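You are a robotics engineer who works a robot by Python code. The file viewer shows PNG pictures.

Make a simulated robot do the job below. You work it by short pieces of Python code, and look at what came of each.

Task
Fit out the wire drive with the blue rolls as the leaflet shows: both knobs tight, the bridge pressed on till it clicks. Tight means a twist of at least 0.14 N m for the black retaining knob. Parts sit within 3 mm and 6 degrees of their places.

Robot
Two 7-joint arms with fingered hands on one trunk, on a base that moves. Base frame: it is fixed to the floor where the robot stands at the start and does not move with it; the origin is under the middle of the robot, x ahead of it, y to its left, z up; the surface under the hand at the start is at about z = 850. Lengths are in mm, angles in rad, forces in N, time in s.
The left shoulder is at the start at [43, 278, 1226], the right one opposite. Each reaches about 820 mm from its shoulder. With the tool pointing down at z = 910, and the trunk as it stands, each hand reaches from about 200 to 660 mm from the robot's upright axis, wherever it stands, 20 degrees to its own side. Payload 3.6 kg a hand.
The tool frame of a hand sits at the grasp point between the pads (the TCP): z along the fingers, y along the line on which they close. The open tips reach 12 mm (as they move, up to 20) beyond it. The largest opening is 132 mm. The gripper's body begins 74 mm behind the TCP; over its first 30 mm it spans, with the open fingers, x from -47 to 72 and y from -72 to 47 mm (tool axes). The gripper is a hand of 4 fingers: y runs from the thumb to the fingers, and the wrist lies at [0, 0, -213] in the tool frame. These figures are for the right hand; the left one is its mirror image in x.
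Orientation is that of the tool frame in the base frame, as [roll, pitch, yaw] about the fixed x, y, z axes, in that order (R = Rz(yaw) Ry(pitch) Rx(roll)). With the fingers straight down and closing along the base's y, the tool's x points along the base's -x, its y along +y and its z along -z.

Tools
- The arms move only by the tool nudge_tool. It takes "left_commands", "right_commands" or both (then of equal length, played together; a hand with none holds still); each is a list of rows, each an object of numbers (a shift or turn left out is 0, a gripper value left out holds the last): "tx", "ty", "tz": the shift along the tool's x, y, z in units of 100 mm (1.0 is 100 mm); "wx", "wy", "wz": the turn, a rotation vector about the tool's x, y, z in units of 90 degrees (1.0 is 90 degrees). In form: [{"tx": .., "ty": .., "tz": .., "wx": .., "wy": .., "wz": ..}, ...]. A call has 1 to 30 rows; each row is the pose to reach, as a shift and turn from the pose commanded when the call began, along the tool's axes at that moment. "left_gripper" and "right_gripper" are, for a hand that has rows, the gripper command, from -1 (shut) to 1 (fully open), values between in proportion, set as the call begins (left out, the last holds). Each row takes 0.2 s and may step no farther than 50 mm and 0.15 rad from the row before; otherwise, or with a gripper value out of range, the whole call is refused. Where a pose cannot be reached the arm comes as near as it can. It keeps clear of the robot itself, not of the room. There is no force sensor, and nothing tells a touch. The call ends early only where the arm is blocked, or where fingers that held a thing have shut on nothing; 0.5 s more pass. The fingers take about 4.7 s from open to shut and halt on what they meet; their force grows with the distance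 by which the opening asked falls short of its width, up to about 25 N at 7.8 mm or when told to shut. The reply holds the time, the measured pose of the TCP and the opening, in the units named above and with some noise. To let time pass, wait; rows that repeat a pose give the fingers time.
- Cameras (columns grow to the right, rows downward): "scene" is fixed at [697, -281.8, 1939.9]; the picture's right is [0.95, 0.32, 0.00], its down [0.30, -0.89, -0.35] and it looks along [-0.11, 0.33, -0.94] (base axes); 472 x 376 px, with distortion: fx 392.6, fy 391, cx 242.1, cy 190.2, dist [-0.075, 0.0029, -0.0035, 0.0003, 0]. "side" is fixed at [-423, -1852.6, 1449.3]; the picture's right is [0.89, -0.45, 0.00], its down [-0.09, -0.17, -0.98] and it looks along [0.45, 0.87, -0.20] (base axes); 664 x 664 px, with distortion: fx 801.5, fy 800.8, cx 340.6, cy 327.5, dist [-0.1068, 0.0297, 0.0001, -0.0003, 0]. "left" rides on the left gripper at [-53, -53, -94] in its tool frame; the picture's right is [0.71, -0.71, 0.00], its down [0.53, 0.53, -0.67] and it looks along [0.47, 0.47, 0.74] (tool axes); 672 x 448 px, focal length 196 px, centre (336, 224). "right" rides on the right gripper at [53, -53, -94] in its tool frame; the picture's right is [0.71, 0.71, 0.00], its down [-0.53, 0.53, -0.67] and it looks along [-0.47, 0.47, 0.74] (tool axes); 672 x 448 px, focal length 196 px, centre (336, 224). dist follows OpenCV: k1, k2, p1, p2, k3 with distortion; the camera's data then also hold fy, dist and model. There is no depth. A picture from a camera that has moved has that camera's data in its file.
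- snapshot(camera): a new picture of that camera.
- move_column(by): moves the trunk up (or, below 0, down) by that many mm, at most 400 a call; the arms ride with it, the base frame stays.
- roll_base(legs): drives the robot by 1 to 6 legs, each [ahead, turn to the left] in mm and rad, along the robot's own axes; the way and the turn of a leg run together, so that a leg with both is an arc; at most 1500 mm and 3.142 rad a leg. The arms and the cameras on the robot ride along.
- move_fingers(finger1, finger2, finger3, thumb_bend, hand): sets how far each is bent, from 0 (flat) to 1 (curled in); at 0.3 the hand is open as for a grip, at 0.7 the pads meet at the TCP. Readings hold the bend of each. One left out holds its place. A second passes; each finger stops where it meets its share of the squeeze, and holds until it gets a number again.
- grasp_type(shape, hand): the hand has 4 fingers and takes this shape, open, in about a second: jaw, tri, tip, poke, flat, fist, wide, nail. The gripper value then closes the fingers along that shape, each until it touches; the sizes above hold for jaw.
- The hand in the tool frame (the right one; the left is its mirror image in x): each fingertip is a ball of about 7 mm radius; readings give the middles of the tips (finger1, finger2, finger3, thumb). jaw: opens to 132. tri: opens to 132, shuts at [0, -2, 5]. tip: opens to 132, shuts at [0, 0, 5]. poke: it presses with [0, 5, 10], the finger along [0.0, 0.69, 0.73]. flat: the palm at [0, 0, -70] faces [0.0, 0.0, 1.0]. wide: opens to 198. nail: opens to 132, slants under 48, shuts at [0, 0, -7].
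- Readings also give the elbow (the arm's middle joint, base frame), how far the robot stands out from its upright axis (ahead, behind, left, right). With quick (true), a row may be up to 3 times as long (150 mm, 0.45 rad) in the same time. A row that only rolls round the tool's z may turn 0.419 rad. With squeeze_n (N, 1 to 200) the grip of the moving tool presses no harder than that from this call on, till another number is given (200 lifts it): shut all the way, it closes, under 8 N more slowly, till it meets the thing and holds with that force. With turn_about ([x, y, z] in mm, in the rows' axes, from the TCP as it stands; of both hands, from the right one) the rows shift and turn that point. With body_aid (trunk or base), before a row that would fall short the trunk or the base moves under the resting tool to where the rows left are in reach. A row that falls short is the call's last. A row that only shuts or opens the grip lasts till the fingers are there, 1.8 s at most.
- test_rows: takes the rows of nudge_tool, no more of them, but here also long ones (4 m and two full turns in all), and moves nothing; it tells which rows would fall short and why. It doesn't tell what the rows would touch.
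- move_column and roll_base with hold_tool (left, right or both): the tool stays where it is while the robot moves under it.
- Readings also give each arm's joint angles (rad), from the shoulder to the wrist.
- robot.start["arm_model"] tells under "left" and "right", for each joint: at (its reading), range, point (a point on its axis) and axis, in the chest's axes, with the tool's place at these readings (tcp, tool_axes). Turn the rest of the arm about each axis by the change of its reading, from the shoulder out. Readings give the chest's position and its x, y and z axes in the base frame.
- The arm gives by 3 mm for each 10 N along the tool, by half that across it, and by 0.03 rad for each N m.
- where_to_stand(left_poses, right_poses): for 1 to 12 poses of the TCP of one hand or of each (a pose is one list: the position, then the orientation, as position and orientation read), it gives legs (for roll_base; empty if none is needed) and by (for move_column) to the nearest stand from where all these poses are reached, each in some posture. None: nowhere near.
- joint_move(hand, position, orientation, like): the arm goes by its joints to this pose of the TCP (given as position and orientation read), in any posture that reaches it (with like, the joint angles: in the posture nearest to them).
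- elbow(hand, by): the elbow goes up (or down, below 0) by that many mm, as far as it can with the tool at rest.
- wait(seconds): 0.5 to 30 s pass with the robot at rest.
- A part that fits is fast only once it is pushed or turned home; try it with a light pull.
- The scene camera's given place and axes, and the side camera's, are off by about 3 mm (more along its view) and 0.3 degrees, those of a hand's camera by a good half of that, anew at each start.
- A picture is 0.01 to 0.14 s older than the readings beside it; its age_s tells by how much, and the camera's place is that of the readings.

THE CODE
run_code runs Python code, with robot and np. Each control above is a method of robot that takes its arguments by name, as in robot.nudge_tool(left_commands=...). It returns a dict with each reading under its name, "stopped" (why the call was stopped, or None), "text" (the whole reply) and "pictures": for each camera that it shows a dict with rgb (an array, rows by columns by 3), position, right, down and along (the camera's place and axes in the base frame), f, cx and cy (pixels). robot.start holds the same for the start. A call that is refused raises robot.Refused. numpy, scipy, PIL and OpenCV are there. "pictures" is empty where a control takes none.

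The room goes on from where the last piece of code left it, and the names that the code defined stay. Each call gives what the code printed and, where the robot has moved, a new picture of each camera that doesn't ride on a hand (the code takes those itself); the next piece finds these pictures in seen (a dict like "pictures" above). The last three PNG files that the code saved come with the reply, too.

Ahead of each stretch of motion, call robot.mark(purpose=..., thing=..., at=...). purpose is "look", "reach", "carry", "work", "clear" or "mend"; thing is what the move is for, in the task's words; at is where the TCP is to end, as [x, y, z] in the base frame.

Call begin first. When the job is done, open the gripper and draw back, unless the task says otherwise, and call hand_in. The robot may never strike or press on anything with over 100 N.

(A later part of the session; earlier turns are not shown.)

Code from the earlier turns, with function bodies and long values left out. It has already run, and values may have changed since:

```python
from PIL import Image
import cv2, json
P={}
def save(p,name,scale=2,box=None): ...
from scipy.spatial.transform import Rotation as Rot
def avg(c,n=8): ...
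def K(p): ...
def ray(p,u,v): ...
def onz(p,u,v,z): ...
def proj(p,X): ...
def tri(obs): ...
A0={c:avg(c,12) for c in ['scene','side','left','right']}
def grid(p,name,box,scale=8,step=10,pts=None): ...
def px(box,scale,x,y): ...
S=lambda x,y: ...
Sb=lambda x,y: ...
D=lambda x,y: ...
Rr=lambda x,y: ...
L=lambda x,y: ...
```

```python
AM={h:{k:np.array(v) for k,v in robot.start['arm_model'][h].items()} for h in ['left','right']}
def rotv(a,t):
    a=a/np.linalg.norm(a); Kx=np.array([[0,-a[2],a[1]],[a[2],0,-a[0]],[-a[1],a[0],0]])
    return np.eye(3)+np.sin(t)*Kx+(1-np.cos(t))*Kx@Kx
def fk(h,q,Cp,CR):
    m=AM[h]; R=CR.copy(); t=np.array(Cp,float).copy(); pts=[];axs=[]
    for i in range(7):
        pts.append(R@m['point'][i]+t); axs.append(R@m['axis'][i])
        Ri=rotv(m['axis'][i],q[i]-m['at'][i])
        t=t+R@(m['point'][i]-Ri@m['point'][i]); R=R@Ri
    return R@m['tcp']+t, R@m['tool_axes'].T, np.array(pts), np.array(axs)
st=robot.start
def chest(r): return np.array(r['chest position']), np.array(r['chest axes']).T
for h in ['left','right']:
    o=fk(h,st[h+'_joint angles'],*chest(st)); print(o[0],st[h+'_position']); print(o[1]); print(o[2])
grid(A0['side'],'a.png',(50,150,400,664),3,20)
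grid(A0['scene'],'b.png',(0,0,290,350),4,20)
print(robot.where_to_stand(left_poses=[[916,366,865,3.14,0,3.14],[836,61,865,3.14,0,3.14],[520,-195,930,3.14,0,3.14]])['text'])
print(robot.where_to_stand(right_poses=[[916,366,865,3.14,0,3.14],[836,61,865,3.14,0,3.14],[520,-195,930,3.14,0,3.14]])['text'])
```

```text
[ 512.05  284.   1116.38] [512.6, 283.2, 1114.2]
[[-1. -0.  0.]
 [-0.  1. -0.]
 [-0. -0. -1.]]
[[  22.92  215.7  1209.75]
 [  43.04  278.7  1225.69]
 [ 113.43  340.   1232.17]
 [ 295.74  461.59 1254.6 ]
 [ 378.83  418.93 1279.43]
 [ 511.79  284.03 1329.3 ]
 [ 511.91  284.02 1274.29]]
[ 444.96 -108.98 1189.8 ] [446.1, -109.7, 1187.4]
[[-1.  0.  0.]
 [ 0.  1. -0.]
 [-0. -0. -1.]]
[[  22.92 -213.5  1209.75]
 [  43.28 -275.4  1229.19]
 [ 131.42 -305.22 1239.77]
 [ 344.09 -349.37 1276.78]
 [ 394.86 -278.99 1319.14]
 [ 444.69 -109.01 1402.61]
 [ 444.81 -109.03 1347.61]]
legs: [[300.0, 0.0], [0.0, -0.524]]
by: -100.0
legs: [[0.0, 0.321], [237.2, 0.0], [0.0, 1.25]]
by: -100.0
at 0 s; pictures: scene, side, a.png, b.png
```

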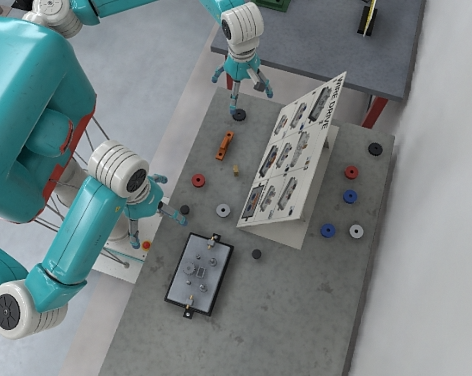

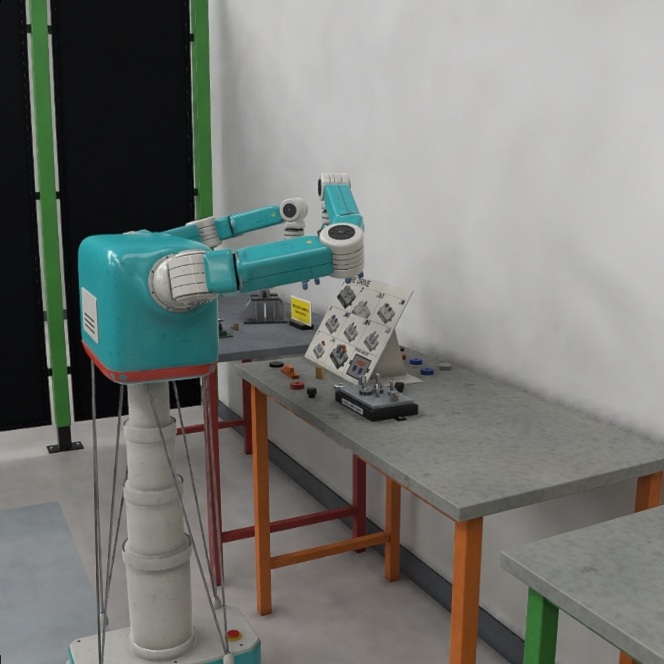

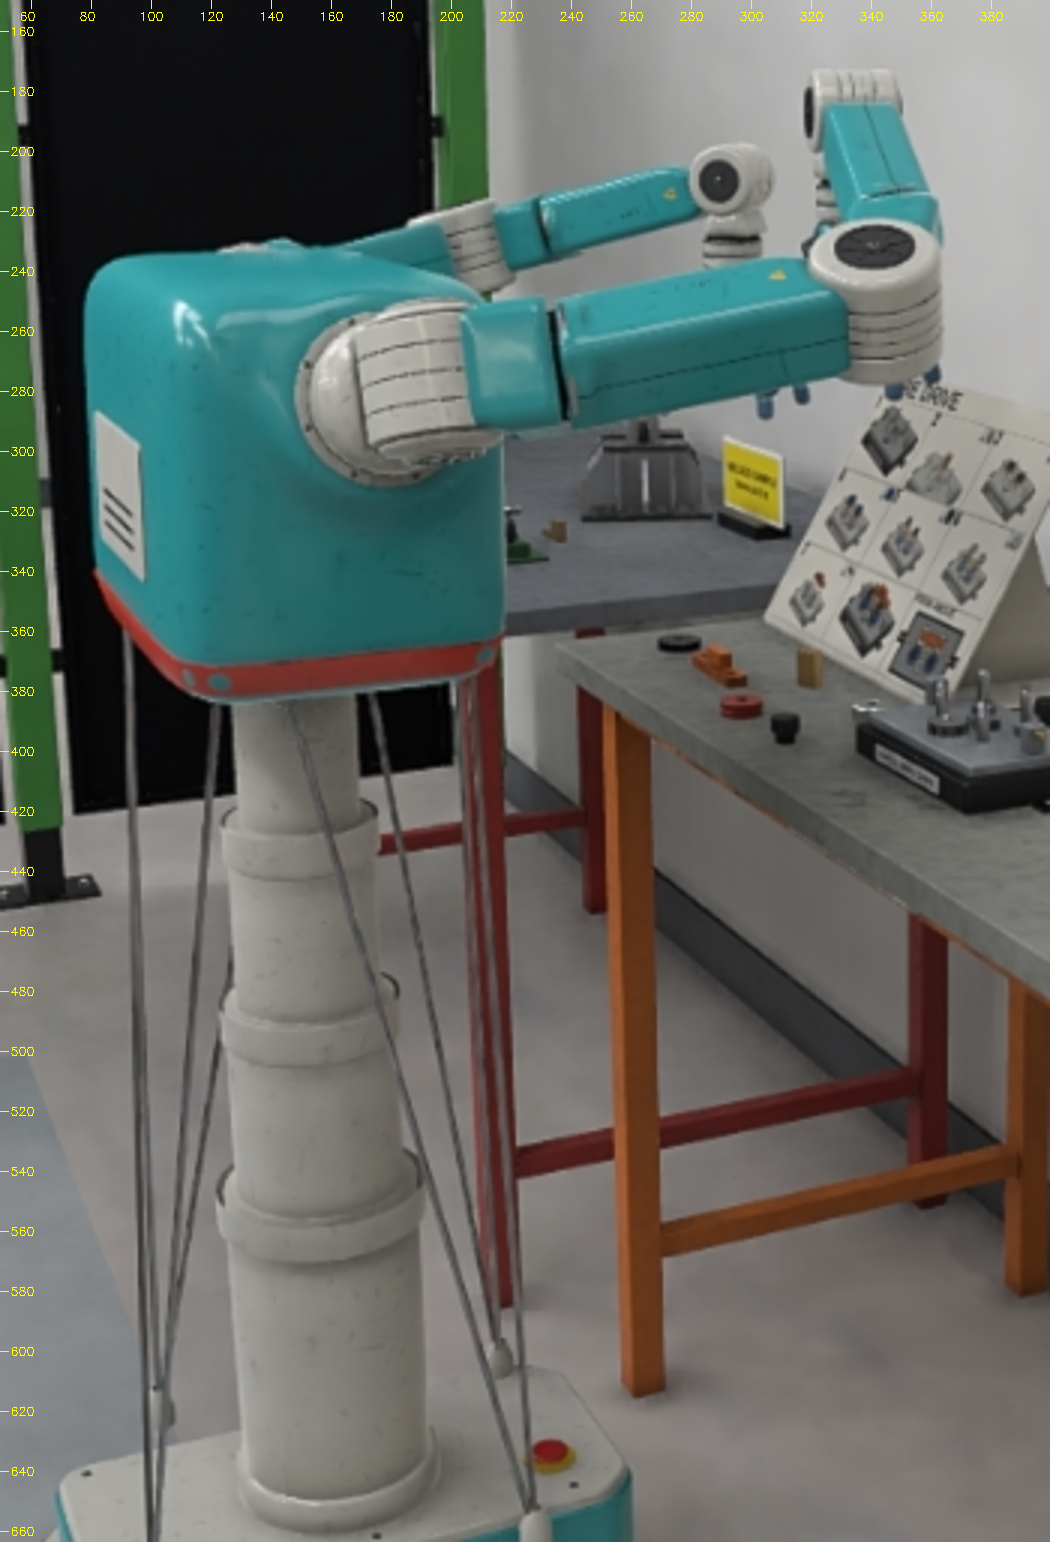

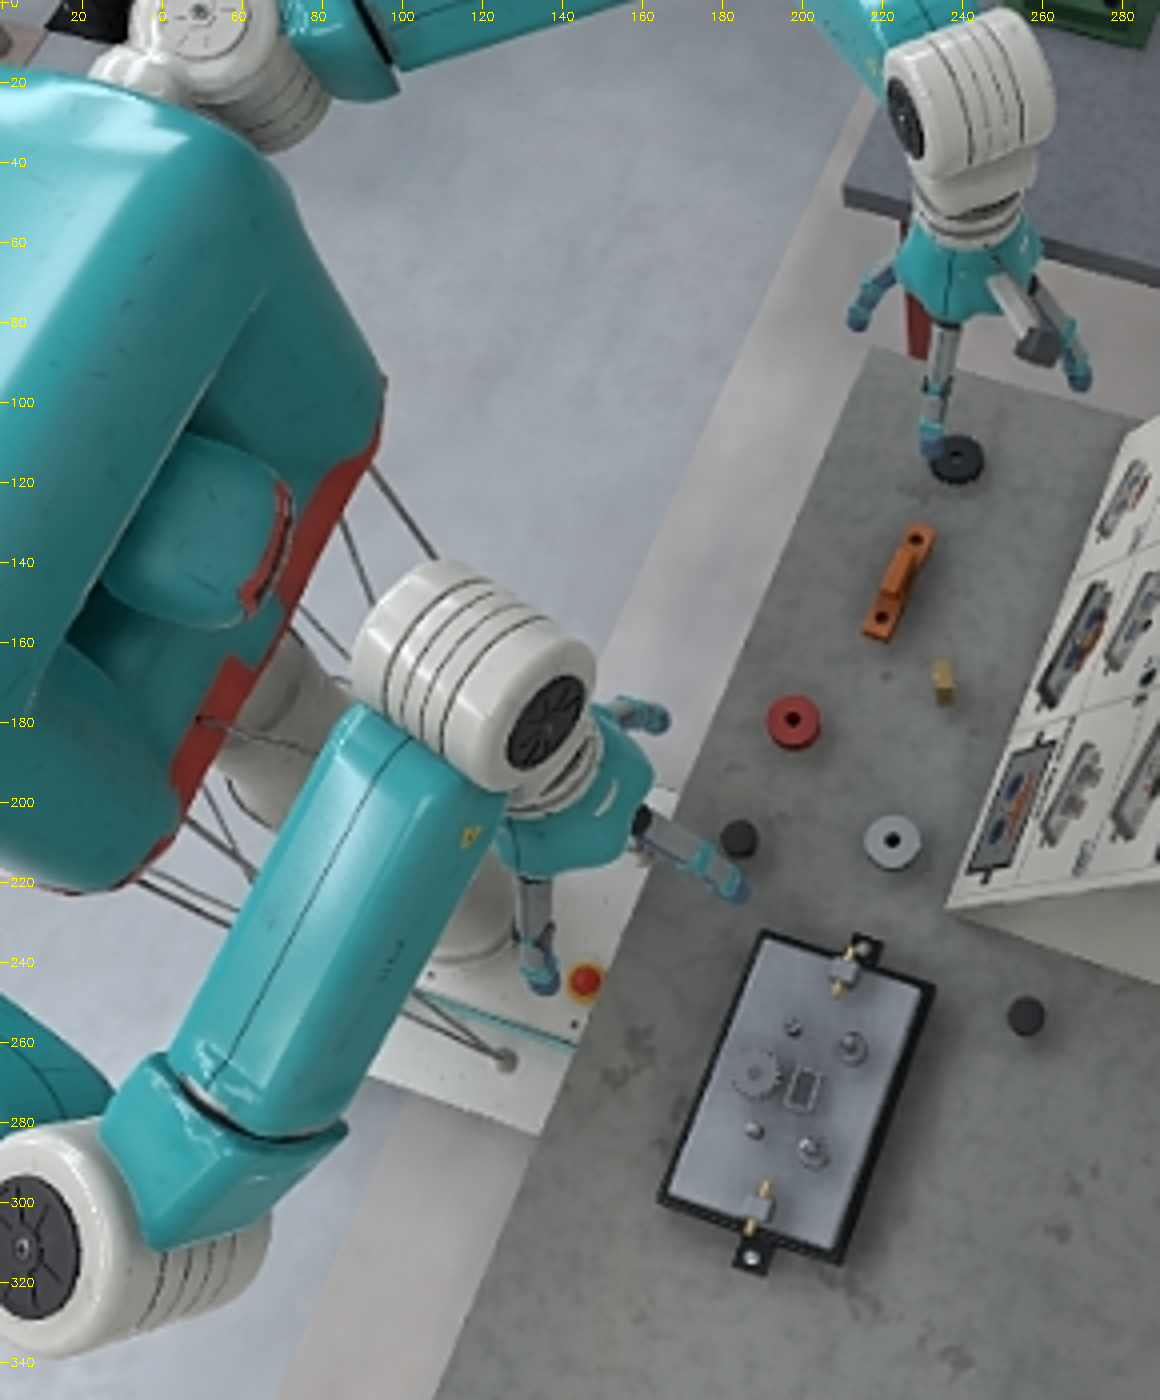

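```python
Da=lambda x,y:(A0['side'],)+px((50,150),3,x,y)
Sa=lambda x,y:(A0['scene'],)+px((0,0),4,x,y)
R2=lambda x,y:(A0['right'],)+px((0,0),2,x,y)
print('rod FR base',tri([Da(535,1512),Sa(503,1058)]))
print('rod FL base',tri([Da(500,1345),R2(840,125)]))
print('leg',onz(*Da(622,1390),0),onz(*Da(637,1396),0),onz(*Da(665,1391),0))
print('leg near',onz(A0['side'],456,523,820),onz(A0['side'],480,520,820))
print('red leg',onz(*Da(500,1305),0))
print('table corner', tri([Da(557,645),Sa(872,349),L(659,418)]), onz(A0['side'],459,508,855))
print('chest FR bottom',tri([Da(500,670),Sa(135,880)]))
print('base foot corner',onz(*R2(822,183),30),onz(*R2(737,55),30),onz(*R2(1017,0),30), onz(*Sa(540,1135),30),onz(*Sa(372,1075),30))
def onplane(p,u,v,n,d):
    o,r=ray(p,u,v); n=np.array(n,float); return o+r*(d-n@o)/(n@r)
for y in [-180,-140,-100]:
    print(y,'rod',onplane(*Da(290,700),[0,1,0],y),onplane(*Da(470,680),[0,1,0],y),onplane(*Sa(150,870),[0,1,0],y),onplane(*Sa(135,882),[0,1,0],y))
print('table2 corner',onz(*Sa(843,190),850),onz(*L(627,497),850),tri([Sa(843,190),L(627,497)]))
print('wall',onz(A0['side'],300,490,0),onz(A0['side'],400,565,0))
```

```text
rod FR base (array([ 128.45, -167.03,  274.02]), [array([2.3, 0.8]), array([-0.9, -1. ])])
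rod FL base (array([184.27, 102.47, 276.03]), [array([0.5, 0.2]), array([ 0.4, -0.1])])
leg [417.04 411.77   0.  ] [427.42 392.81   0.  ] [459.16 388.67   0.  ]
leg near [ 373.55 -749.53  820.  ] [ 419.76 -759.7   820.  ]
red leg [355.38 651.8    0.  ]
table corner (array([378.25, 431.22, 852.13]), [array([0.9, 1. ]), array([ 1.1, -1.3]), array([2.3, 0.5])]) [ 369.96 -761.88  855.  ]
chest FR bottom (array([ 111.38, -193.56, 1004.25]), [array([-0.3, -0.1]), array([0.2, 0.2])])
base foot corner [229.56 241.48  30.  ] [ 238.52 -109.15   30.  ] [-233.66  245.76   30.  ] [ 131.95 -225.03   30.  ] [ -94.14 -226.35   30.  ]
-180 rod [ -42.19 -180.    996.1 ] [  92.92 -180.    995.19] [  92.41 -180.    965.03] [  14.62 -180.    849.97]
-140 rod [ -33.09 -140.    985.26] [ 105.26 -140.    984.33] [-145.15 -140.    581.97] [-253.51 -140.    421.7 ]
-100 rod [ -23.98 -100.    974.43] [ 117.6  -100.    973.47] [-382.71 -100.    198.92] [-521.64 -100.     -6.57]
table2 corner [296.04 574.39 850.  ] [318.49 565.85 850.  ] (array([270.84, 629.58, 781.03]), [array([ 0.1, -0.2]), array([ 0.2, -0.1])])
wall [ 977.09 1308.59    0.  ] [1015.44  483.35    0.  ]
at 0 s; pictures: none, as the robot has not moved
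```

```python
from scipy.optimize import least_squares
def plane(a,b):
    o,r1=ray(*a); o,r2=ray(*b); n=np.cross(r1,r2); n/=np.linalg.norm(n); return n,n@o
def atz(pl,z):
    A=np.array([p[0] for p in pl]); b=np.array([p[1] for p in pl])-A[:,2]*z
    return np.linalg.lstsq(A[:,:2],b,rcond=None)[0]
s1=plane(Da(497,1340),Da(372,695)); s2=plane(Da(499,1340),Da(458,680))
r1=plane(R2(840,125),R2(985,0)); r2=plane(R2(840,125),R2(1344,128))
for a,sn in ((s1,'s1'),(s2,'s2')):
  for b,rn in ((r1,'r1'),(r2,'r2')):
    print(sn,rn,[atz([a,b],z) for z in (275,830,990)])
f=lambda p:np.r_[(proj(A0['side'],[[p[0],-p[1],p[2]],[p[0],p[1],p[2]],[-p[0],p[1],p[2]]])-np.array([Da(535,1512)[1:],Da(500,1345)[1:],Da(158,1392)[1:]])).ravel()]
o=least_squares(f,[150,130,275]); print(o.x,o.fun)
def ik(h,p,R,Cp,CR,q0,elb=None,w=0.0):
    m=AM[h]
    def f(q):
        t,Rr_,pts,ax=fk(h,q,Cp,CR)
        e=np.r_[t-p,200*Rot.from_matrix(R.T@Rr_).as_rotvec()]
        if elb is not None: e=np.r_[e,w*(pts[3]-elb)]
        else: e=np.r_[e,0.3*(q-q0)]
        return e
    o=least_squares(f,np.clip(q0,m['range'][:,0]+1e-3,m['range'][:,1]-1e-3),bounds=(m['range'][:,0],m['range'][:,1]),max_nfev=60)
    return o.x,np.linalg.norm(o.fun[:6])
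def Rdown(yaw): return Rot.from_euler('xyz',[np.pi,0,yaw]).as_matrix()
def stand(x,y,th,dz=0):
    Rz=rotv(np.array([0,0,1.]),th); Cp,CR=chest(st)
    return Rz@np.array([4,0,1208.5+dz])+[x,y,0], Rz@CR
LF=np.array([[586,-8,855],[600,410,855],[738,-12,1120],[751,405,1120]],float)
LFP=np.array([(1-t)*((1-s)*LF[0]+s*LF[1])+t*((1-s)*LF[2]+s*LF[3]) for s in np.linspace(0,1,43) for t in np.linspace(0,1,21)])
def segd(P,a,b):
    d=b-a; t=np.clip((P-a)@d/(d@d),0,1); return np.linalg.norm(P-a-t[:,None]*d,axis=1).min()
def clear_(h,q,Cp,CR):
    t,R,pts,ax=fk(h,q,Cp,CR)
    return min(segd(LFP,pts[3],pts[5])-45,segd(LFP,pts[1],pts[3])-60)
far={'gear2':[916,366,870],'blue2':[873,181,872],'blue1':[836,61,872],'grey2':[913,83,872]}
for sd in [(165,60,-0.8,0),(165,60,-0.8,80),(165,60,-1.05,0),(165,60,-1.05,80),(165,0,-1.05,40),(165,100,-1.3,40),(175,110,-1.57,40)]:
    C=stand(*sd); out=[]
    for n,p in far.items():
        p=np.array(p,float)
        q,e=ik('left',p,Rdown(np.pi/2),*C,np.array([2.0,1.5,-2.0,1.0,0,1.0,0]),elb=p+[100,0,700],w=0.01)
        out.append(f"{n} e{e:.1f} c{clear_('left',q,*C):.0f} q{np.round(q,1)}")
    print(sd,*out,sep='\n   ')
```

```text
s1 r1 [array([181.3 , 102.43]), array([ 76.32, -22.52]), array([ 46.05, -58.54])]
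s1 r2 [array([181.97, 105.39]), array([113.61, 142.46]), array([ 93.9 , 153.14])]
s2 r1 [array([182.28, 102.34]), array([132.29, -27.96]), array([117.87, -65.53])]
s2 r2 [array([182.91, 104.45]), array([166.98,  88.68]), array([162.39,  84.14])]
[145.6  134.11 270.32] [  4.37  -6.48 -16.15  -0.15  -6.76   8.11]
(165, 60, -0.8, 0)
   gear2 e0.1 c8 q[ 0.9  1.6 -1.7  1.  -0.9  1.  -3. ]
   blue2 e0.0 c30 q[ 1.6  1.3 -2.6  1.4 -0.8  0.7 -2.6]
   blue1 e0.0 c16 q[ 1.7  1.1 -2.6  1.4 -0.8  0.6 -2.3]
   grey2 e0.0 c36 q[ 1.6  1.  -2.6  1.  -0.5  0.8 -2.7]
(165, 60, -0.8, 80)
   gear2 e0.4 c1 q[ 0.4  1.3 -1.   0.7 -1.2  1.  -3. ]
   blue2 e0.0 c39 q[ 1.4  1.2 -2.6  1.2 -0.5  0.6 -2.7]
   blue1 e0.0 c20 q[ 1.5  0.9 -2.6  1.3 -0.6  0.5 -2.4]
   grey2 e0.1 c37 q[ 1.3  0.9 -2.6  0.7 -0.3  0.8 -2.8]
(165, 60, -1.05, 0)
   gear2 e0.2 c7 q[-0.8  1.6 -0.1  1.1 -1.   1.  -3. ]
   blue2 e0.0 c35 q[ 1.6  1.8 -2.6  1.5 -1.   0.7 -2.5]
   blue1 e0.0 c24 q[ 1.7  1.6 -2.6  1.7 -1.2  0.6 -2.1]
   grey2 e0.0 c60 q[ 1.6  1.5 -2.6  1.3 -0.7  0.7 -2.5]
(165, 60, -1.05, 80)
   gear2 e0.6 c0 q[-0.4  1.3 -0.1  0.9 -1.4  1.1 -3. ]
   blue2 e0.0 c51 q[ 1.3  1.5 -2.6  1.4 -0.5  0.4 -2.8]
   blue1 e0.0 c31 q[ 1.5  1.4 -2.6  1.5 -0.9  0.4 -2.2]
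   grey2 e0.0 c69 q[ 1.3  1.3 -2.6  1.1 -0.4  0.6 -2.8]
(165, 0, -1.05, 40)
   gear2 e15.2 c-23 q[-0.6  1.3  0.3  0.9 -1.6  1.2 -3. ]
   blue2 e0.0 c42 q[ 1.4  1.8 -2.6  1.5 -0.7  0.5 -2.8]
   blue1 e0.0 c27 q[ 1.6  1.6 -2.6  1.6 -1.1  0.5 -2.2]
   grey2 e0.0 c67 q[ 1.4  1.5 -2.6  1.3 -0.5  0.6 -2.8]
(165, 100, -1.3, 40)
   gear2 e59.5 c55 q[ 1.   2.  -2.6  1.4 -0.5  0.4 -3. ]
   blue2 e0.0 c51 q[ 0.1  1.9 -1.3  1.6 -0.7  0.4 -2.7]
   blue1 e0.0 c32 q[ 1.5  1.8 -2.6  1.7 -1.2  0.5 -2. ]
   grey2 e0.0 c76 q[ 1.4  1.7 -2.6  1.4 -0.6  0.6 -2.7]
(175, 110, -1.57, 40)
   gear2 e127.0 c89 q[ 1.2  2.6 -2.6  1.5 -1.1  0.7 -2.7]
   blue2 e26.6 c52 q[ 0.9  2.1 -2.6  1.7 -0.3  0.3 -3. ]
   blue1 e0.0 c36 q[-0.2  2.  -1.3  1.8 -0.2  0.2 -2.9]
   grey2 e5.8 c81 q[ 1.1  1.9 -2.6  1.5 -0.2  0.4 -3. ]
at 0 s; pictures: none, as the robot has not moved
```

```python
near={'FL':[520,-125,915],'FR':[520,-195,915],'BR':[560,-195,930],'knob1':[432,-9,880],'grey1':[534,26,870],'knob2':[663,-66,880]}
for sd in [(170,100,-0.8,0),(170,100,-0.8,60),(170,100,-1.0,0),(170,100,-1.0,60),(170,130,-1.0,60),(170,130,-1.0,120),(170,60,-1.0,60)]:
    C=stand(*sd); out=[]
    for n,p in {**far,**near}.items():
        p=np.array(p,float)
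        q,e=ik('left',p,Rdown(np.pi),*C,np.array([1.5,1.3,-2.0,1.3,-0.8,0.9,-1]),elb=p+[100,0,700] if n in far else p+[100,300,400],w=0.01)
        out.append(f"{n} e{e:.1f} c{clear_('left',q,*C):.0f} q{np.round(q,1)} elb{np.round(fk('left',q,*C)[2][3])}")
    print(sd,*out,sep='\n   ')
```

```text
(170, 100, -0.8, 0)
   gear2 e0.0 c32 q[ 1.4  1.5 -2.6  1.1 -0.5  0.8 -1.5] elb[ 693.  363. 1267.]
   blue2 e0.0 c32 q[ 1.7  1.3 -2.6  1.4 -0.8  0.7 -0.9] elb[ 704.  285. 1295.]
   blue1 e0.0 c15 q[ 1.7  1.  -2.6  1.4 -0.7  0.7 -0.7] elb[ 698.  199. 1298.]
   grey2 e0.0 c33 q[ 1.6  0.9 -2.6  0.9 -0.4  0.9 -1. ] elb[ 703.  193. 1252.]
   FL e0.0 c131 q[ 1.7  0.6 -1.9  1.8 -1.4  1.   0.7] elb[ 647.   80. 1288.]
   FR e0.0 c146 q[ 1.8  0.4 -1.9  1.5 -1.3  1.   0.5] elb[ 609.   35. 1279.]
   BR e0.0 c135 q[ 1.8  0.5 -1.9  1.4 -1.2  1.   0.4] elb[ 623.   50. 1284.]
   knob1 e0.0 c63 q[ 1.5  0.6 -1.8  2.3 -1.9  1.2  1.2] elb[ 668.  102. 1219.]
   grey1 e0.0 c35 q[ 1.3  1.  -1.7  2.3 -1.9  1.2  0.8] elb[ 709.  220. 1208.]
   knob2 e0.0 c15 q[ 1.5  0.9 -1.8  1.7 -1.5  1.   0.3] elb[ 701.  181. 1239.]
(170, 100, -0.8, 60)
   gear2 e0.0 c40 q[ 1.2  1.3 -2.6  0.9 -0.2  0.7 -1.7] elb[ 703.  338. 1278.]
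   blue2 e0.0 c39 q[ 1.5  1.1 -2.6  1.2 -0.6  0.6 -1. ] elb[ 711.  259. 1312.]
   blue1 e0.0 c18 q[ 1.6  0.9 -2.6  1.2 -0.6  0.6 -0.8] elb[ 700.  179. 1311.]
   grey2 e0.1 c34 q[ 1.4  0.8 -2.6  0.7 -0.3  0.8 -1.1] elb[ 699.  178. 1255.]
   FL e0.0 c120 q[ 1.5  0.6 -1.8  1.7 -1.6  1.   0.7] elb[ 655.   82. 1279.]
   FR e0.0 c142 q[ 1.6  0.4 -1.9  1.4 -1.4  1.   0.5] elb[ 613.   34. 1278.]
   BR e0.0 c135 q[ 1.6  0.4 -1.8  1.3 -1.4  1.   0.4] elb[ 626.   47. 1287.]
   knob1 e0.0 c30 q[ 1.1  0.6 -1.6  2.2 -2.1  1.4  1.1] elb[ 665.  146. 1166.]
   grey1 e0.0 c28 q[ 1.   0.9 -1.6  2.1 -2.1  1.2  0.8] elb[ 699.  237. 1194.]
   knob2 e0.0 c16 q[ 1.3  0.8 -1.7  1.6 -1.7  1.   0.3] elb[ 698.  179. 1244.]
(170, 100, -1.0, 0)
   gear2 e0.0 c43 q[ 1.3  1.8 -2.6  1.2 -0.4  0.7 -1.6] elb[ 706.  344. 1281.]
   blue2 e0.0 c39 q[ 1.7  1.6 -2.6  1.5 -1.   0.7 -0.8] elb[ 719.  295. 1302.]
   blue1 e0.0 c25 q[ 1.7  1.4 -2.6  1.6 -1.   0.6 -0.5] elb[ 729.  208. 1310.]
   grey2 e0.0 c58 q[ 1.6  1.3 -2.6  1.2 -0.6  0.7 -0.9] elb[ 734.  194. 1283.]
   FL e0.0 c114 q[ 1.7  0.9 -1.9  2.  -1.6  1.   0.9] elb[ 685.   48. 1292.]
   FR e0.0 c135 q[ 1.7  0.7 -2.   1.7 -1.4  0.9  0.7] elb[ 650.    4. 1294.]
   BR e0.0 c126 q[ 1.7  0.8 -2.   1.7 -1.3  1.   0.6] elb[ 666.   24. 1300.]
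   knob1 e0.0 c6 q[ 1.3  0.8 -1.7  2.5 -2.1  1.3  1.4] elb[ 699.   69. 1172.]
   grey1 e0.0 c2 q[ 1.   1.2 -1.5  2.5 -2.1  1.3  0.9] elb[ 738.  206. 1182.]
   knob2 e0.0 c9 q[ 1.3  1.2 -1.7  1.9 -1.7  1.   0.4] elb[ 737.  172. 1241.]
(170, 100, -1.0, 60)
   gear2 e0.0 c55 q[ 1.1  1.6 -2.6  1.1 -0.   0.7 -1.9] elb[ 726.  308. 1294.]
   blue2 e0.0 c49 q[ 1.5  1.5 -2.6  1.4 -0.7  0.5 -1. ] elb[ 735.  253. 1329.]
   blue1 e0.0 c29 q[ 1.6  1.2 -2.6  1.5 -0.9  0.5 -0.6] elb[ 734.  174. 1331.]
   grey2 e0.0 c64 q[ 1.4  1.2 -2.6  1.1 -0.4  0.7 -1.1] elb[ 736.  168. 1298.]
   FL e0.0 c97 q[ 1.4  0.8 -1.8  2.  -1.8  1.1  0.9] elb[ 696.   55. 1271.]
   FR e0.0 c121 q[ 1.5  0.6 -1.8  1.7 -1.6  1.   0.7] elb[ 660.    5. 1283.]
   BR e0.0 c120 q[ 1.5  0.7 -1.8  1.6 -1.5  1.   0.6] elb[ 675.   23. 1296.]
   knob1 e0.1 c-8 q[ 0.8  0.8 -1.5  2.3 -2.3  1.5  1.1] elb[ 685.  129. 1124.]
   grey1 e0.0 c-2 q[ 0.7  1.1 -1.4  2.3 -2.2  1.3  0.8] elb[ 723.  226. 1174.]
   knob2 e0.0 c9 q[ 1.1  1.1 -1.6  1.8 -1.8  1.1  0.4] elb[ 735.  172. 1242.]
(170, 130, -1.0, 60)
   gear2 e0.0 c57 q[ 1.1  1.6 -2.6  1.1 -0.1  0.6 -1.7] elb[ 728.  330. 1300.]
   blue2 e0.0 c49 q[ 1.5  1.4 -2.6  1.4 -0.7  0.5 -0.9] elb[ 737.  262. 1327.]
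   blue1 e0.0 c28 q[ 1.6  1.2 -2.6  1.4 -0.8  0.5 -0.6] elb[ 730.  180. 1327.]
   grey2 e0.0 c60 q[ 1.4  1.1 -2.6  1.  -0.4  0.7 -1. ] elb[ 733.  177. 1291.]
   FL e0.0 c108 q[ 1.5  0.8 -1.8  1.8 -1.7  1.   0.8] elb[ 682.   62. 1278.]
   FR e0.0 c131 q[ 1.5  0.6 -1.9  1.5 -1.5  1.   0.6] elb[ 642.   16. 1284.]
   BR e0.0 c126 q[ 1.6  0.6 -1.9  1.5 -1.4  1.   0.5] elb[ 657.   32. 1294.]
   knob1 e0.0 c0 q[ 0.9  0.7 -1.5  2.2 -2.2  1.5  1.1] elb[ 680.  135. 1132.]
   grey1 e0.0 c-2 q[ 0.8  1.1 -1.4  2.2 -2.2  1.3  0.8] elb[ 722.  227. 1173.]
   knob2 e0.0 c10 q[ 1.2  1.1 -1.6  1.7 -1.8  1.   0.4] elb[ 729.  173. 1242.]
(170, 130, -1.0, 120)
   gear2 e0.1 c58 q[ 0.9  1.4 -2.4  0.9  0.1  0.6 -1.8] elb[ 730.  317. 1300.]
   blue2 e0.0 c52 q[ 1.3  1.2 -2.6  1.3 -0.4  0.4 -1.1] elb[ 740.  229. 1337.]
   blue1 e0.0 c28 q[ 1.4  1.  -2.6  1.3 -0.6  0.4 -0.8] elb[ 727.  154. 1336.]
   grey2 e0.1 c57 q[ 1.2  1.  -2.6  0.8 -0.2  0.7 -1.2] elb[ 724.  160. 1290.]
   FL e0.0 c94 q[ 1.2  0.7 -1.6  1.7 -1.9  1.1  0.8] elb[ 679.   77. 1261.]
   FR e0.0 c125 q[ 1.3  0.5 -1.7  1.4 -1.7  1.   0.6] elb[ 639.   24. 1276.]
   BR e0.0 c125 q[ 1.4  0.6 -1.7  1.4 -1.6  1.   0.5] elb[ 654.   35. 1291.]
   knob1 e0.0 c26 q[ 0.6  0.6 -1.3  2.1 -2.4  1.5  0.9] elb[ 647.  183. 1123.]
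   grey1 e0.1 c18 q[ 0.6  1.  -1.3  2.1 -2.3  1.3  0.7] elb[ 700.  241. 1183.]
   knob2 e0.0 c13 q[ 1.   1.  -1.5  1.6 -1.9  1.   0.3] elb[ 717.  174. 1246.]
(170, 60, -1.0, 60)
   gear2 e0.1 c49 q[ 0.9  1.6 -2.5  1.   0.1  0.7 -2. ] elb[ 722.  284. 1282.]
   blue2 e0.0 c48 q[ 1.4  1.5 -2.6  1.4 -0.7  0.5 -1.1] elb[ 730.  238. 1330.]
   blue1 e0.0 c30 q[ 1.5  1.3 -2.6  1.5 -1.   0.5 -0.6] elb[ 736.  167. 1335.]
   grey2 e0.0 c67 q[ 1.4  1.3 -2.6  1.2 -0.5  0.6 -1.1] elb[ 739.  155. 1305.]
   FL e0.0 c80 q[ 1.3  0.9 -1.7  2.1 -1.9  1.1  0.9] elb[ 712.   48. 1258.]
   FR e0.0 c108 q[ 1.5  0.8 -1.8  1.8 -1.7  1.   0.8] elb[ 682.   -8. 1278.]
   BR e0.0 c113 q[ 1.5  0.8 -1.8  1.8 -1.6  1.   0.7] elb[ 695.   12. 1294.]
   knob1 e0.1 c-18 q[ 0.7  0.8 -1.4  2.4 -2.4  1.6  1.1] elb[ 681.  139. 1098.]
   grey1 e0.0 c-7 q[ 0.5  1.2 -1.2  2.4 -2.3  1.4  0.8] elb[ 712.  241. 1160.]
   knob2 e0.0 c9 q[ 1.   1.2 -1.5  1.9 -1.9  1.1  0.4] elb[ 738.  171. 1241.]
at 0 s; pictures: none, as the robot has not moved
```

```python
rs=[robot.snapshot(camera='left') for i in range(10)]
print(rs[0].keys()); print(rs[0]['text'])
for r in rs:
    p=r['pictures']['left']; print(r.get('left_position'),r.get('left_orientation'),p['position'],p['along']*1000,p['right']*1000)
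Lc=lambda x,y:(A0['left'],)+px((290,0),6,x,y)
c=np.array([onz(*Lc(*xy),886) for xy in [(661,15),(713,44),(652,200),(599,172)]]); print(c,c.mean(0))
d=(c[3]+c[2]-c[0]-c[1])/2; print(np.linalg.norm(d),np.degrees(np.arctan2(d[1],d[0])),np.linalg.norm(c[1]-c[0]))
print('bridge holes',onz(*Lc(633,543),866),onz(*Lc(402,752),866),'scene',onz(*Sa(882,617),866),onz(*Sa(915,539),866))
print('gear1',onz(*Lc(187,942),864),onz(*Sa(957,459),864),'red',onz(*Lc(1110,297),869),onz(*Sa(793,719),869),onz(*Rr(1216,914),869))
def rect(p,O,U,V,s=3):
    O,U,V=map(lambda a:np.array(a,float),(O,U,V))
    w=int(np.linalg.norm(U)*s);h=int(np.linalg.norm(V)*s)
    a,b=np.meshgrid((np.arange(w)+.5)/w,(np.arange(h)+.5)/h)
    X=O+a.reshape(-1,1)*U+b.reshape(-1,1)*V
    uv=proj(p,X); uv[(X-p['position'])@p['along']<1]=-100
    uv=uv.reshape(h,w,2).astype(np.float32)
    return cv2.remap(p['rgb'],uv[...,0],uv[...,1],cv2.INTER_CUBIC)
def leaf(p,s=3): return rect(p,LF[3],LF[2]-LF[3],LF[1]-LF[3],s)
Image.fromarray(np.vstack([np.hstack([leaf(A0['side'],2),leaf(A0['scene'],2)]),np.hstack([leaf(A0['left'],2),leaf(A0['right'],2)])])).save('a.png')
```

```text
dict_keys(['stopped', 'text', 'taken', 'pictures'])
taken
None None [ 565.3  229.9 1207.5] [-473.1  473.2 -743.2] [-707.6 -706.6    0.5]
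None None [ 565.3  229.9 1207.5] [-473.1  473.2 -743.2] [-707.6 -706.6    0.5]
None None [ 565.3  229.9 1207.5] [-473.1  473.2 -743.2] [-707.6 -706.6    0.5]
None None [ 565.3  229.9 1207.5] [-473.1  473.2 -743.2] [-707.6 -706.6    0.5]
None None [ 565.3  229.9 1207.5] [-473.1  473.2 -743.2] [-707.6 -706.6    0.5]
None None [ 565.3  229.9 1207.5] [-473.1  473.2 -743.2] [-707.6 -706.6    0.5]
None None [ 565.3  229.9 1207.5] [-473.1  473.2 -743.2] [-707.6 -706.6    0.5]
None None [ 565.3  229.9 1207.5] [-473.1  473.2 -743.2] [-707.6 -706.6    0.5]
None None [ 565.3  229.9 1207.5] [-473.1  473.2 -743.2] [-707.6 -706.6    0.5]
None None [ 565.3  229.9 1207.5] [-473.1  473.2 -743.2] [-707.6 -706.6    0.5]
[[542.1  154.21 886.  ]
 [532.25 149.41 886.  ]
 [522.55 168.83 886.  ]
 [533.16 173.92 886.  ]] [532.51 161.59 886.  ]
21.672838468268015 115.46459141769263 10.95737993460835
bridge holes [472.16 201.42 866.  ] [476.36 271.73 866.  ] scene [469.73 190.39 866.  ] [471.5  261.47 866.  ]
gear1 [481.65 352.32 864.  ] [479.05 340.68 864.  ] red [437.81 104.33 869.  ] [436.02  89.77 869.  ] [433.15  93.98 869.  ]
at 0 s; pictures: a.png
```

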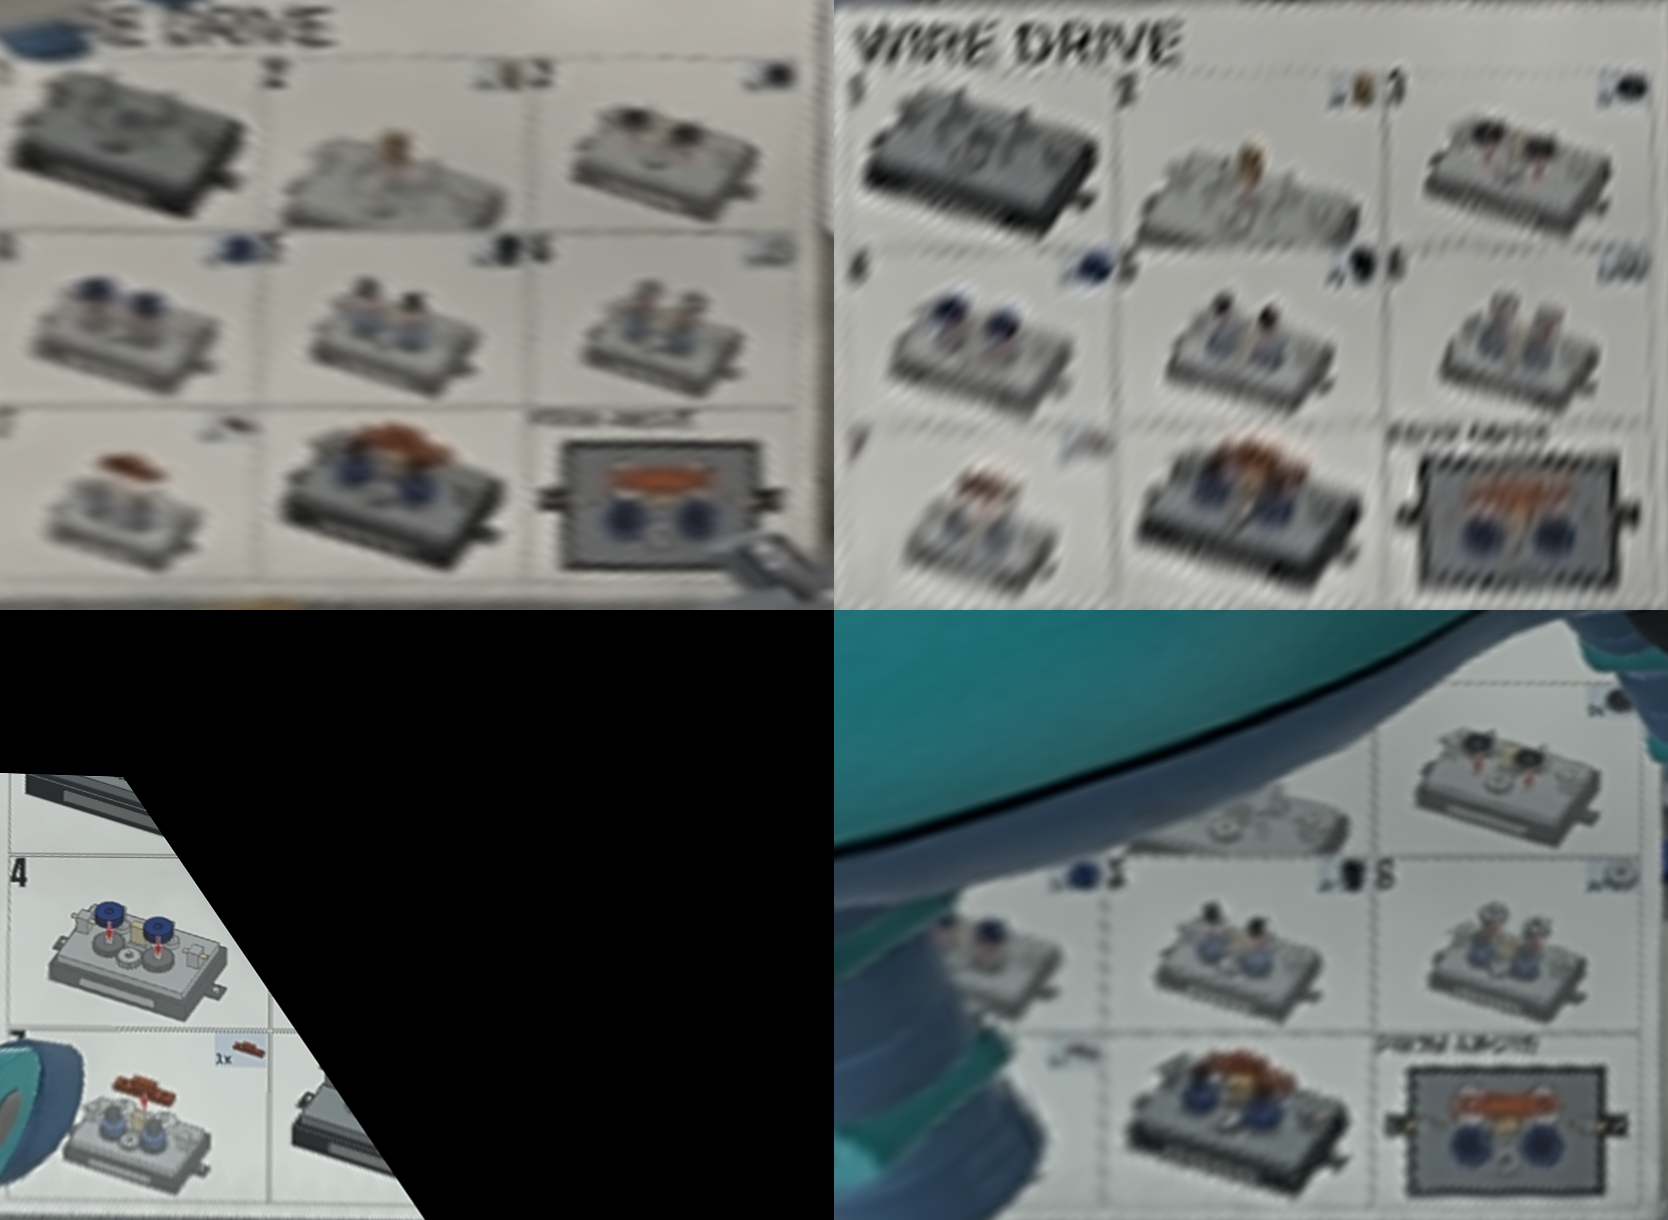

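```python
class H: pass
H.p=np.array(st['left_position'],float); H.R=Rot.from_euler('xyz',st['left_orientation']).as_matrix()
LOG=[]
def rows_for(poses):
    out=[]
    for p,R in poses:
        t=H.R.T@(np.array(p)-H.p)/100; w=Rot.from_matrix(H.R.T@R).as_rotvec()/(np.pi/2)
        out.append(dict(zip(['tx','ty','tz','wx','wy','wz'],map(float,np.r_[t,w]))))
    return out
def path(wps,R1=None,v=40,w=0.13,nmin=1,smooth=True):
    # flowing path through waypoints (corners rounded), turning on the way
    pts=np.vstack([H.p]+[np.array(a,float) for a in wps])
    if smooth:
        for it in range(3):
            if len(pts)>2:
                new=[pts[0]]
                for i in range(1,len(pts)-1):
                    for j in (i-1,i+1):
                        d=pts[j]-pts[i]; l=np.linalg.norm(d)
                        new.append(pts[i]+d*min(0.25,25/max(l,1e-6)))
                new.append(pts[-1]); pts=np.array(new)
    s=np.r_[0,np.cumsum(np.linalg.norm(np.diff(pts,axis=0),axis=1))]
    R1=H.R if R1 is None else R1
    rv=Rot.from_matrix(H.R.T@R1).as_rotvec()
    n=max(nmin,int(np.ceil(max(s[-1]/v,np.linalg.norm(rv)/w)*1.15)))
    u=np.arange(1,n+1)/n; u=0.7*u+0.3*(3*u*u-2*u**3)
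    return [(np.array([np.interp(a*s[-1],s,pts[:,k]) for k in range(3)]), H.R@Rot.from_rotvec(rv*a).as_matrix()) for a in u]
def report(r):
    H.r=r
    print('t',r['time_s'],'stop',r['stopped'],'cmd',H.p,'pos',r['left_position'],r['left_orientation'],'w',r['left_width'],'q',r['left_joint angles'],'elb',r['left_elbow'],'chest z',r['chest position'][2])
def play(poses,g=None,**kw):
    a=dict(left_commands=rows_for(poses),**kw)
    if g is not None: a['left_gripper']=float(g)
    r=robot.nudge_tool(**a)
    H.p=np.array(poses[-1][0],float); H.R=poses[-1][1]
    c=robot.snapshot(camera='left')['pictures']['left']
    LOG.append(dict(p=H.p.copy(),R=H.R.copy(),r={k:v for k,v in r.items() if k!='pictures'},cam={k:v for k,v in c.items() if k!='rgb'}))
    report(r); return r
def go(wps,yaw=None,width=None,v=40,w=0.13,nmin=1,R=None,**kw):
    if np.ndim(wps)==1: wps=[wps]
    if yaw is not None: R=Rdown(np.radians(yaw))
    return play(path(wps,R,v,w,nmin),None if width is None else width/66-1,**kw)
robot.mark(purpose='reach',thing='brass wire guide',at=[532,160,886])
r=go([525,205,1040],yaw=115.5,width=100)
print(r['text'])
V={}
V['b1']=avg('left',6)
save(V['b1'],'a.png',2); Image.fromarray(leaf(V['b1'],3)).save('b.png')
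```

```text
t 3.2 stop None cmd [ 525.  205. 1040.] pos [523.4, 204.5, 1042.5] [-3.139, -0.003, 2.019] w 95.7 q [1.407, 0.819, -1.119, 1.456, -1.583, 1.677, -1.78] elb [323.7, 413.5, 1231.1] chest z 1206.7
time_s: 3.2
left_position: [523.4, 204.5, 1042.5]
left_orientation: [-3.139, -0.003, 2.019]
left_width: 95.7
left_shape: jaw
left_bend: [0.4, 0.4, 0.4, 0.41]
left_fingertips: [[-56.1, -1.1, 5.3], [-0.2, 55.8, 5.1], [56.4, 0.1, 5.3], [-0.3, -57.1, 5.4]]
left_joint angles: [1.407, 0.819, -1.119, 1.456, -1.583, 1.677, -1.78]
left_elbow: [323.7, 413.5, 1231.1]
right_position: [445.9, -109.7, 1187.7]
right_orientation: [-3.141, -0.001, -3.141]
right_width: 131.8
right_shape: jaw
right_bend: [0.3, 0.3, 0.3, 0.3]
right_fingertips: [[72.3, -0.3, 5.5], [1.5, 72.1, 5.0], [-72.1, -0.2, 5.1], [-0.7, -73.1, 4.4]]
right_joint angles: [1.6, 0.648, -0.848, 1.557, 1.693, -2.014, -0.286]
right_elbow: [344.2, -351.4, 1276.1]
left joints allow a turn about the tool's z of: [1.222, -4.712]
trunk travel left (down, up): [-486.0, 189.0]
robot x, y, heading: [-0.3, -1.4, 0.003]
stands out: [593.0, 250.0, 483.0, 422.0]
chest position: [3.9, 0.0, 1206.7]
chest axes: [[0.9999, 0.0, -0.0138], [0.0, 1.0, 0.0], [0.0138, 0.0, 0.9999]]
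at 3 s; pictures: scene, side, a.png, b.png
```

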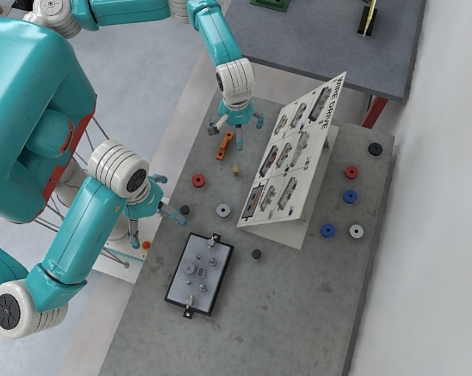

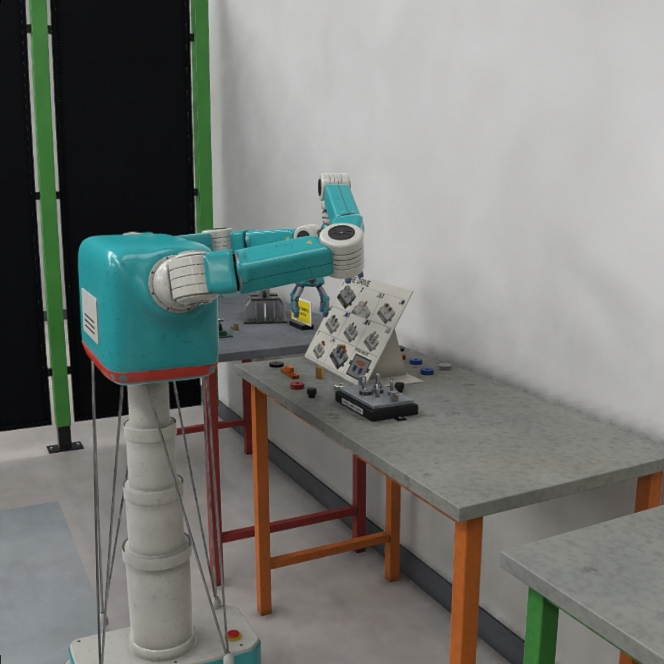

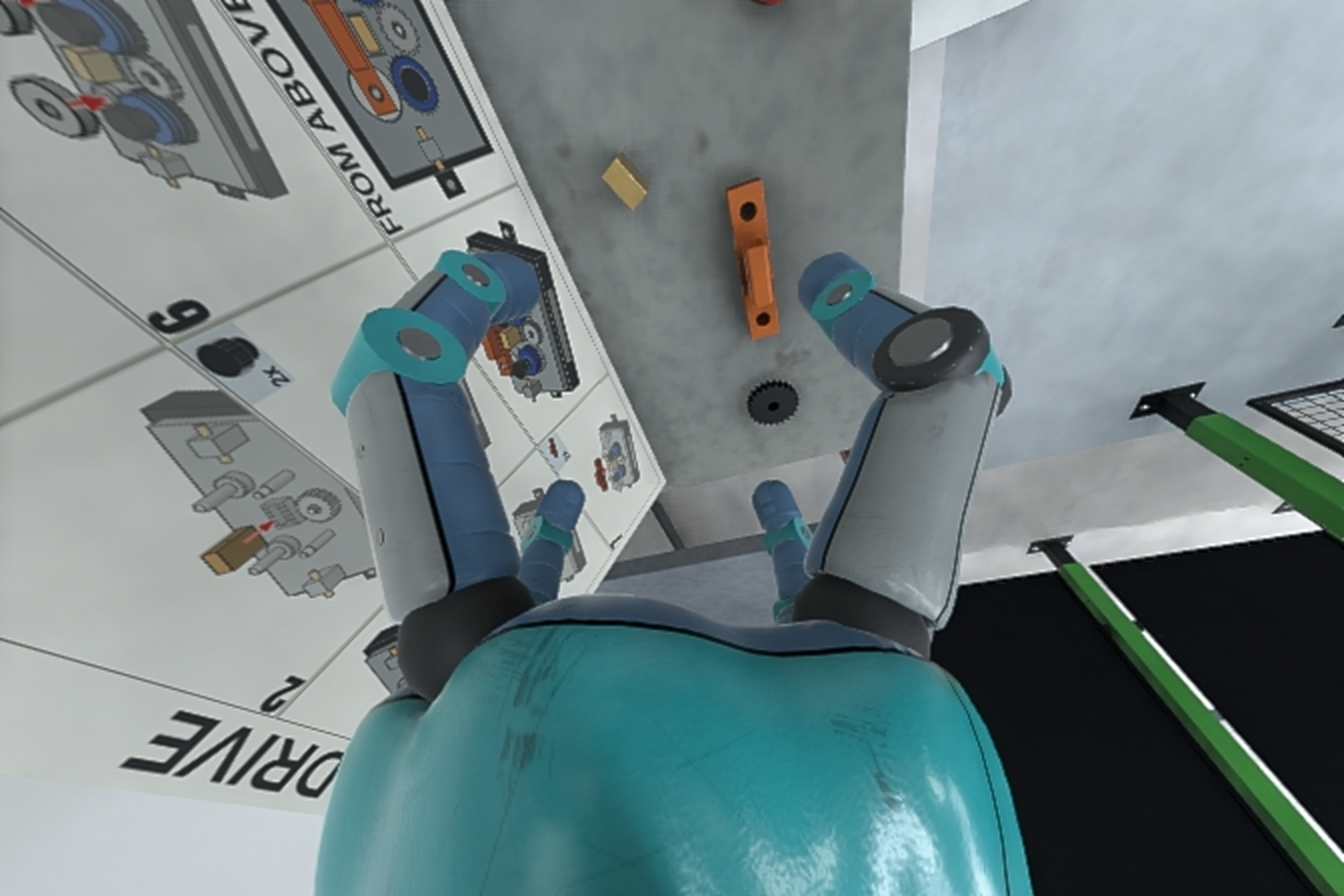

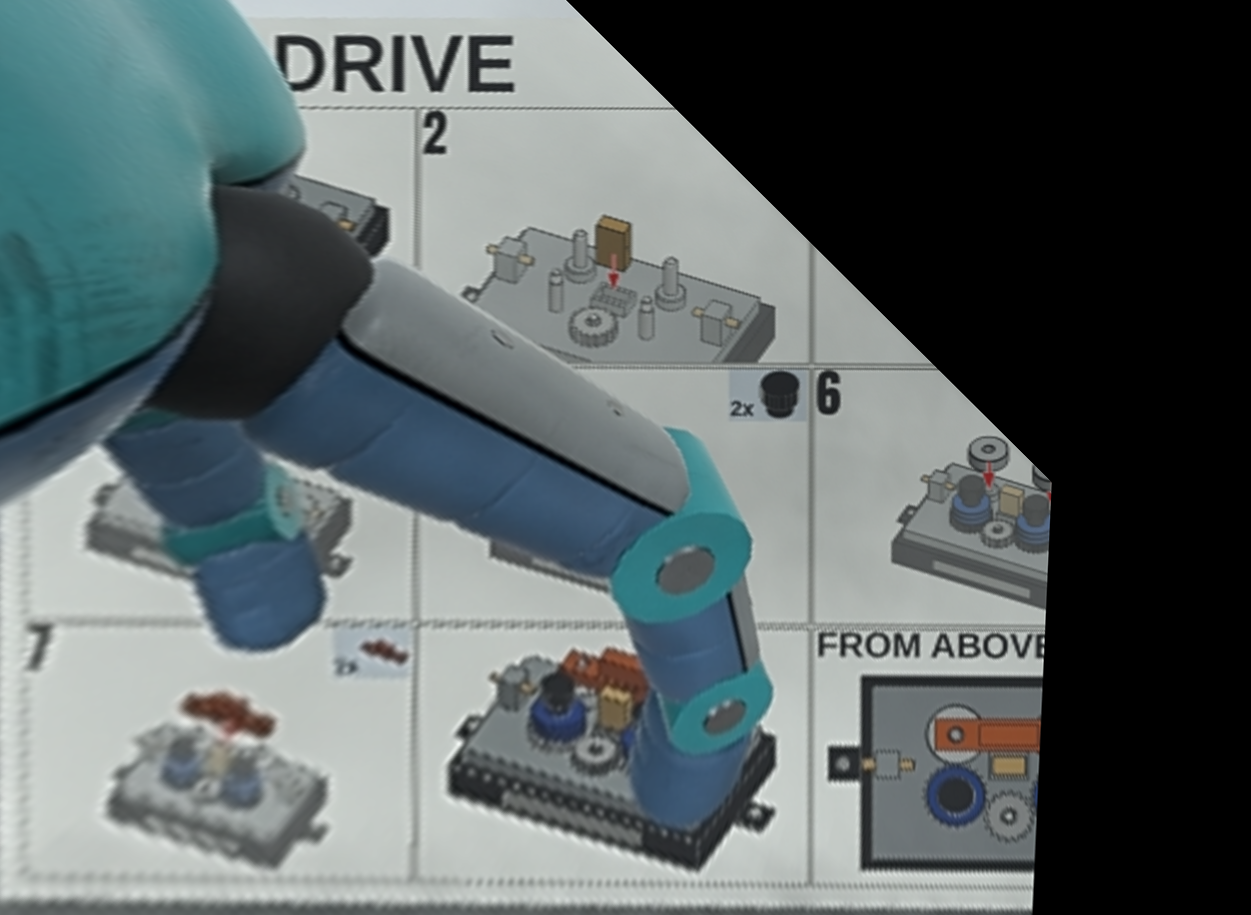

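```python
def camrel(e):
    r=e['r']; R=Rot.from_euler('xyz',r['left_orientation']).as_matrix(); c=e['cam']
    return R.T@(c['position']-r['left_position']), R.T@np.array([c['right'],c['down'],c['along']]).T
print(camrel(LOG[-1])); print(camrel(dict(r=st,cam=P['left'])))
print(fk('left',r['left_joint angles'],*chest(r))[0])
grid(V['b1'],'a.png',(290,60,410,220),8)
```

```text
(array([-52.95, -52.92, -94.92]), array([[ 0.71,  0.53,  0.47],
       [-0.71,  0.52,  0.47],
       [ 0.  , -0.67,  0.74]]))
(array([-52.49, -53.17, -93.49]), array([[ 0.71,  0.53,  0.47],
       [-0.71,  0.53,  0.47],
       [-0.  , -0.67,  0.74]]))
[ 522.87  205.15 1043.62]
at 3 s; pictures: a.png
```

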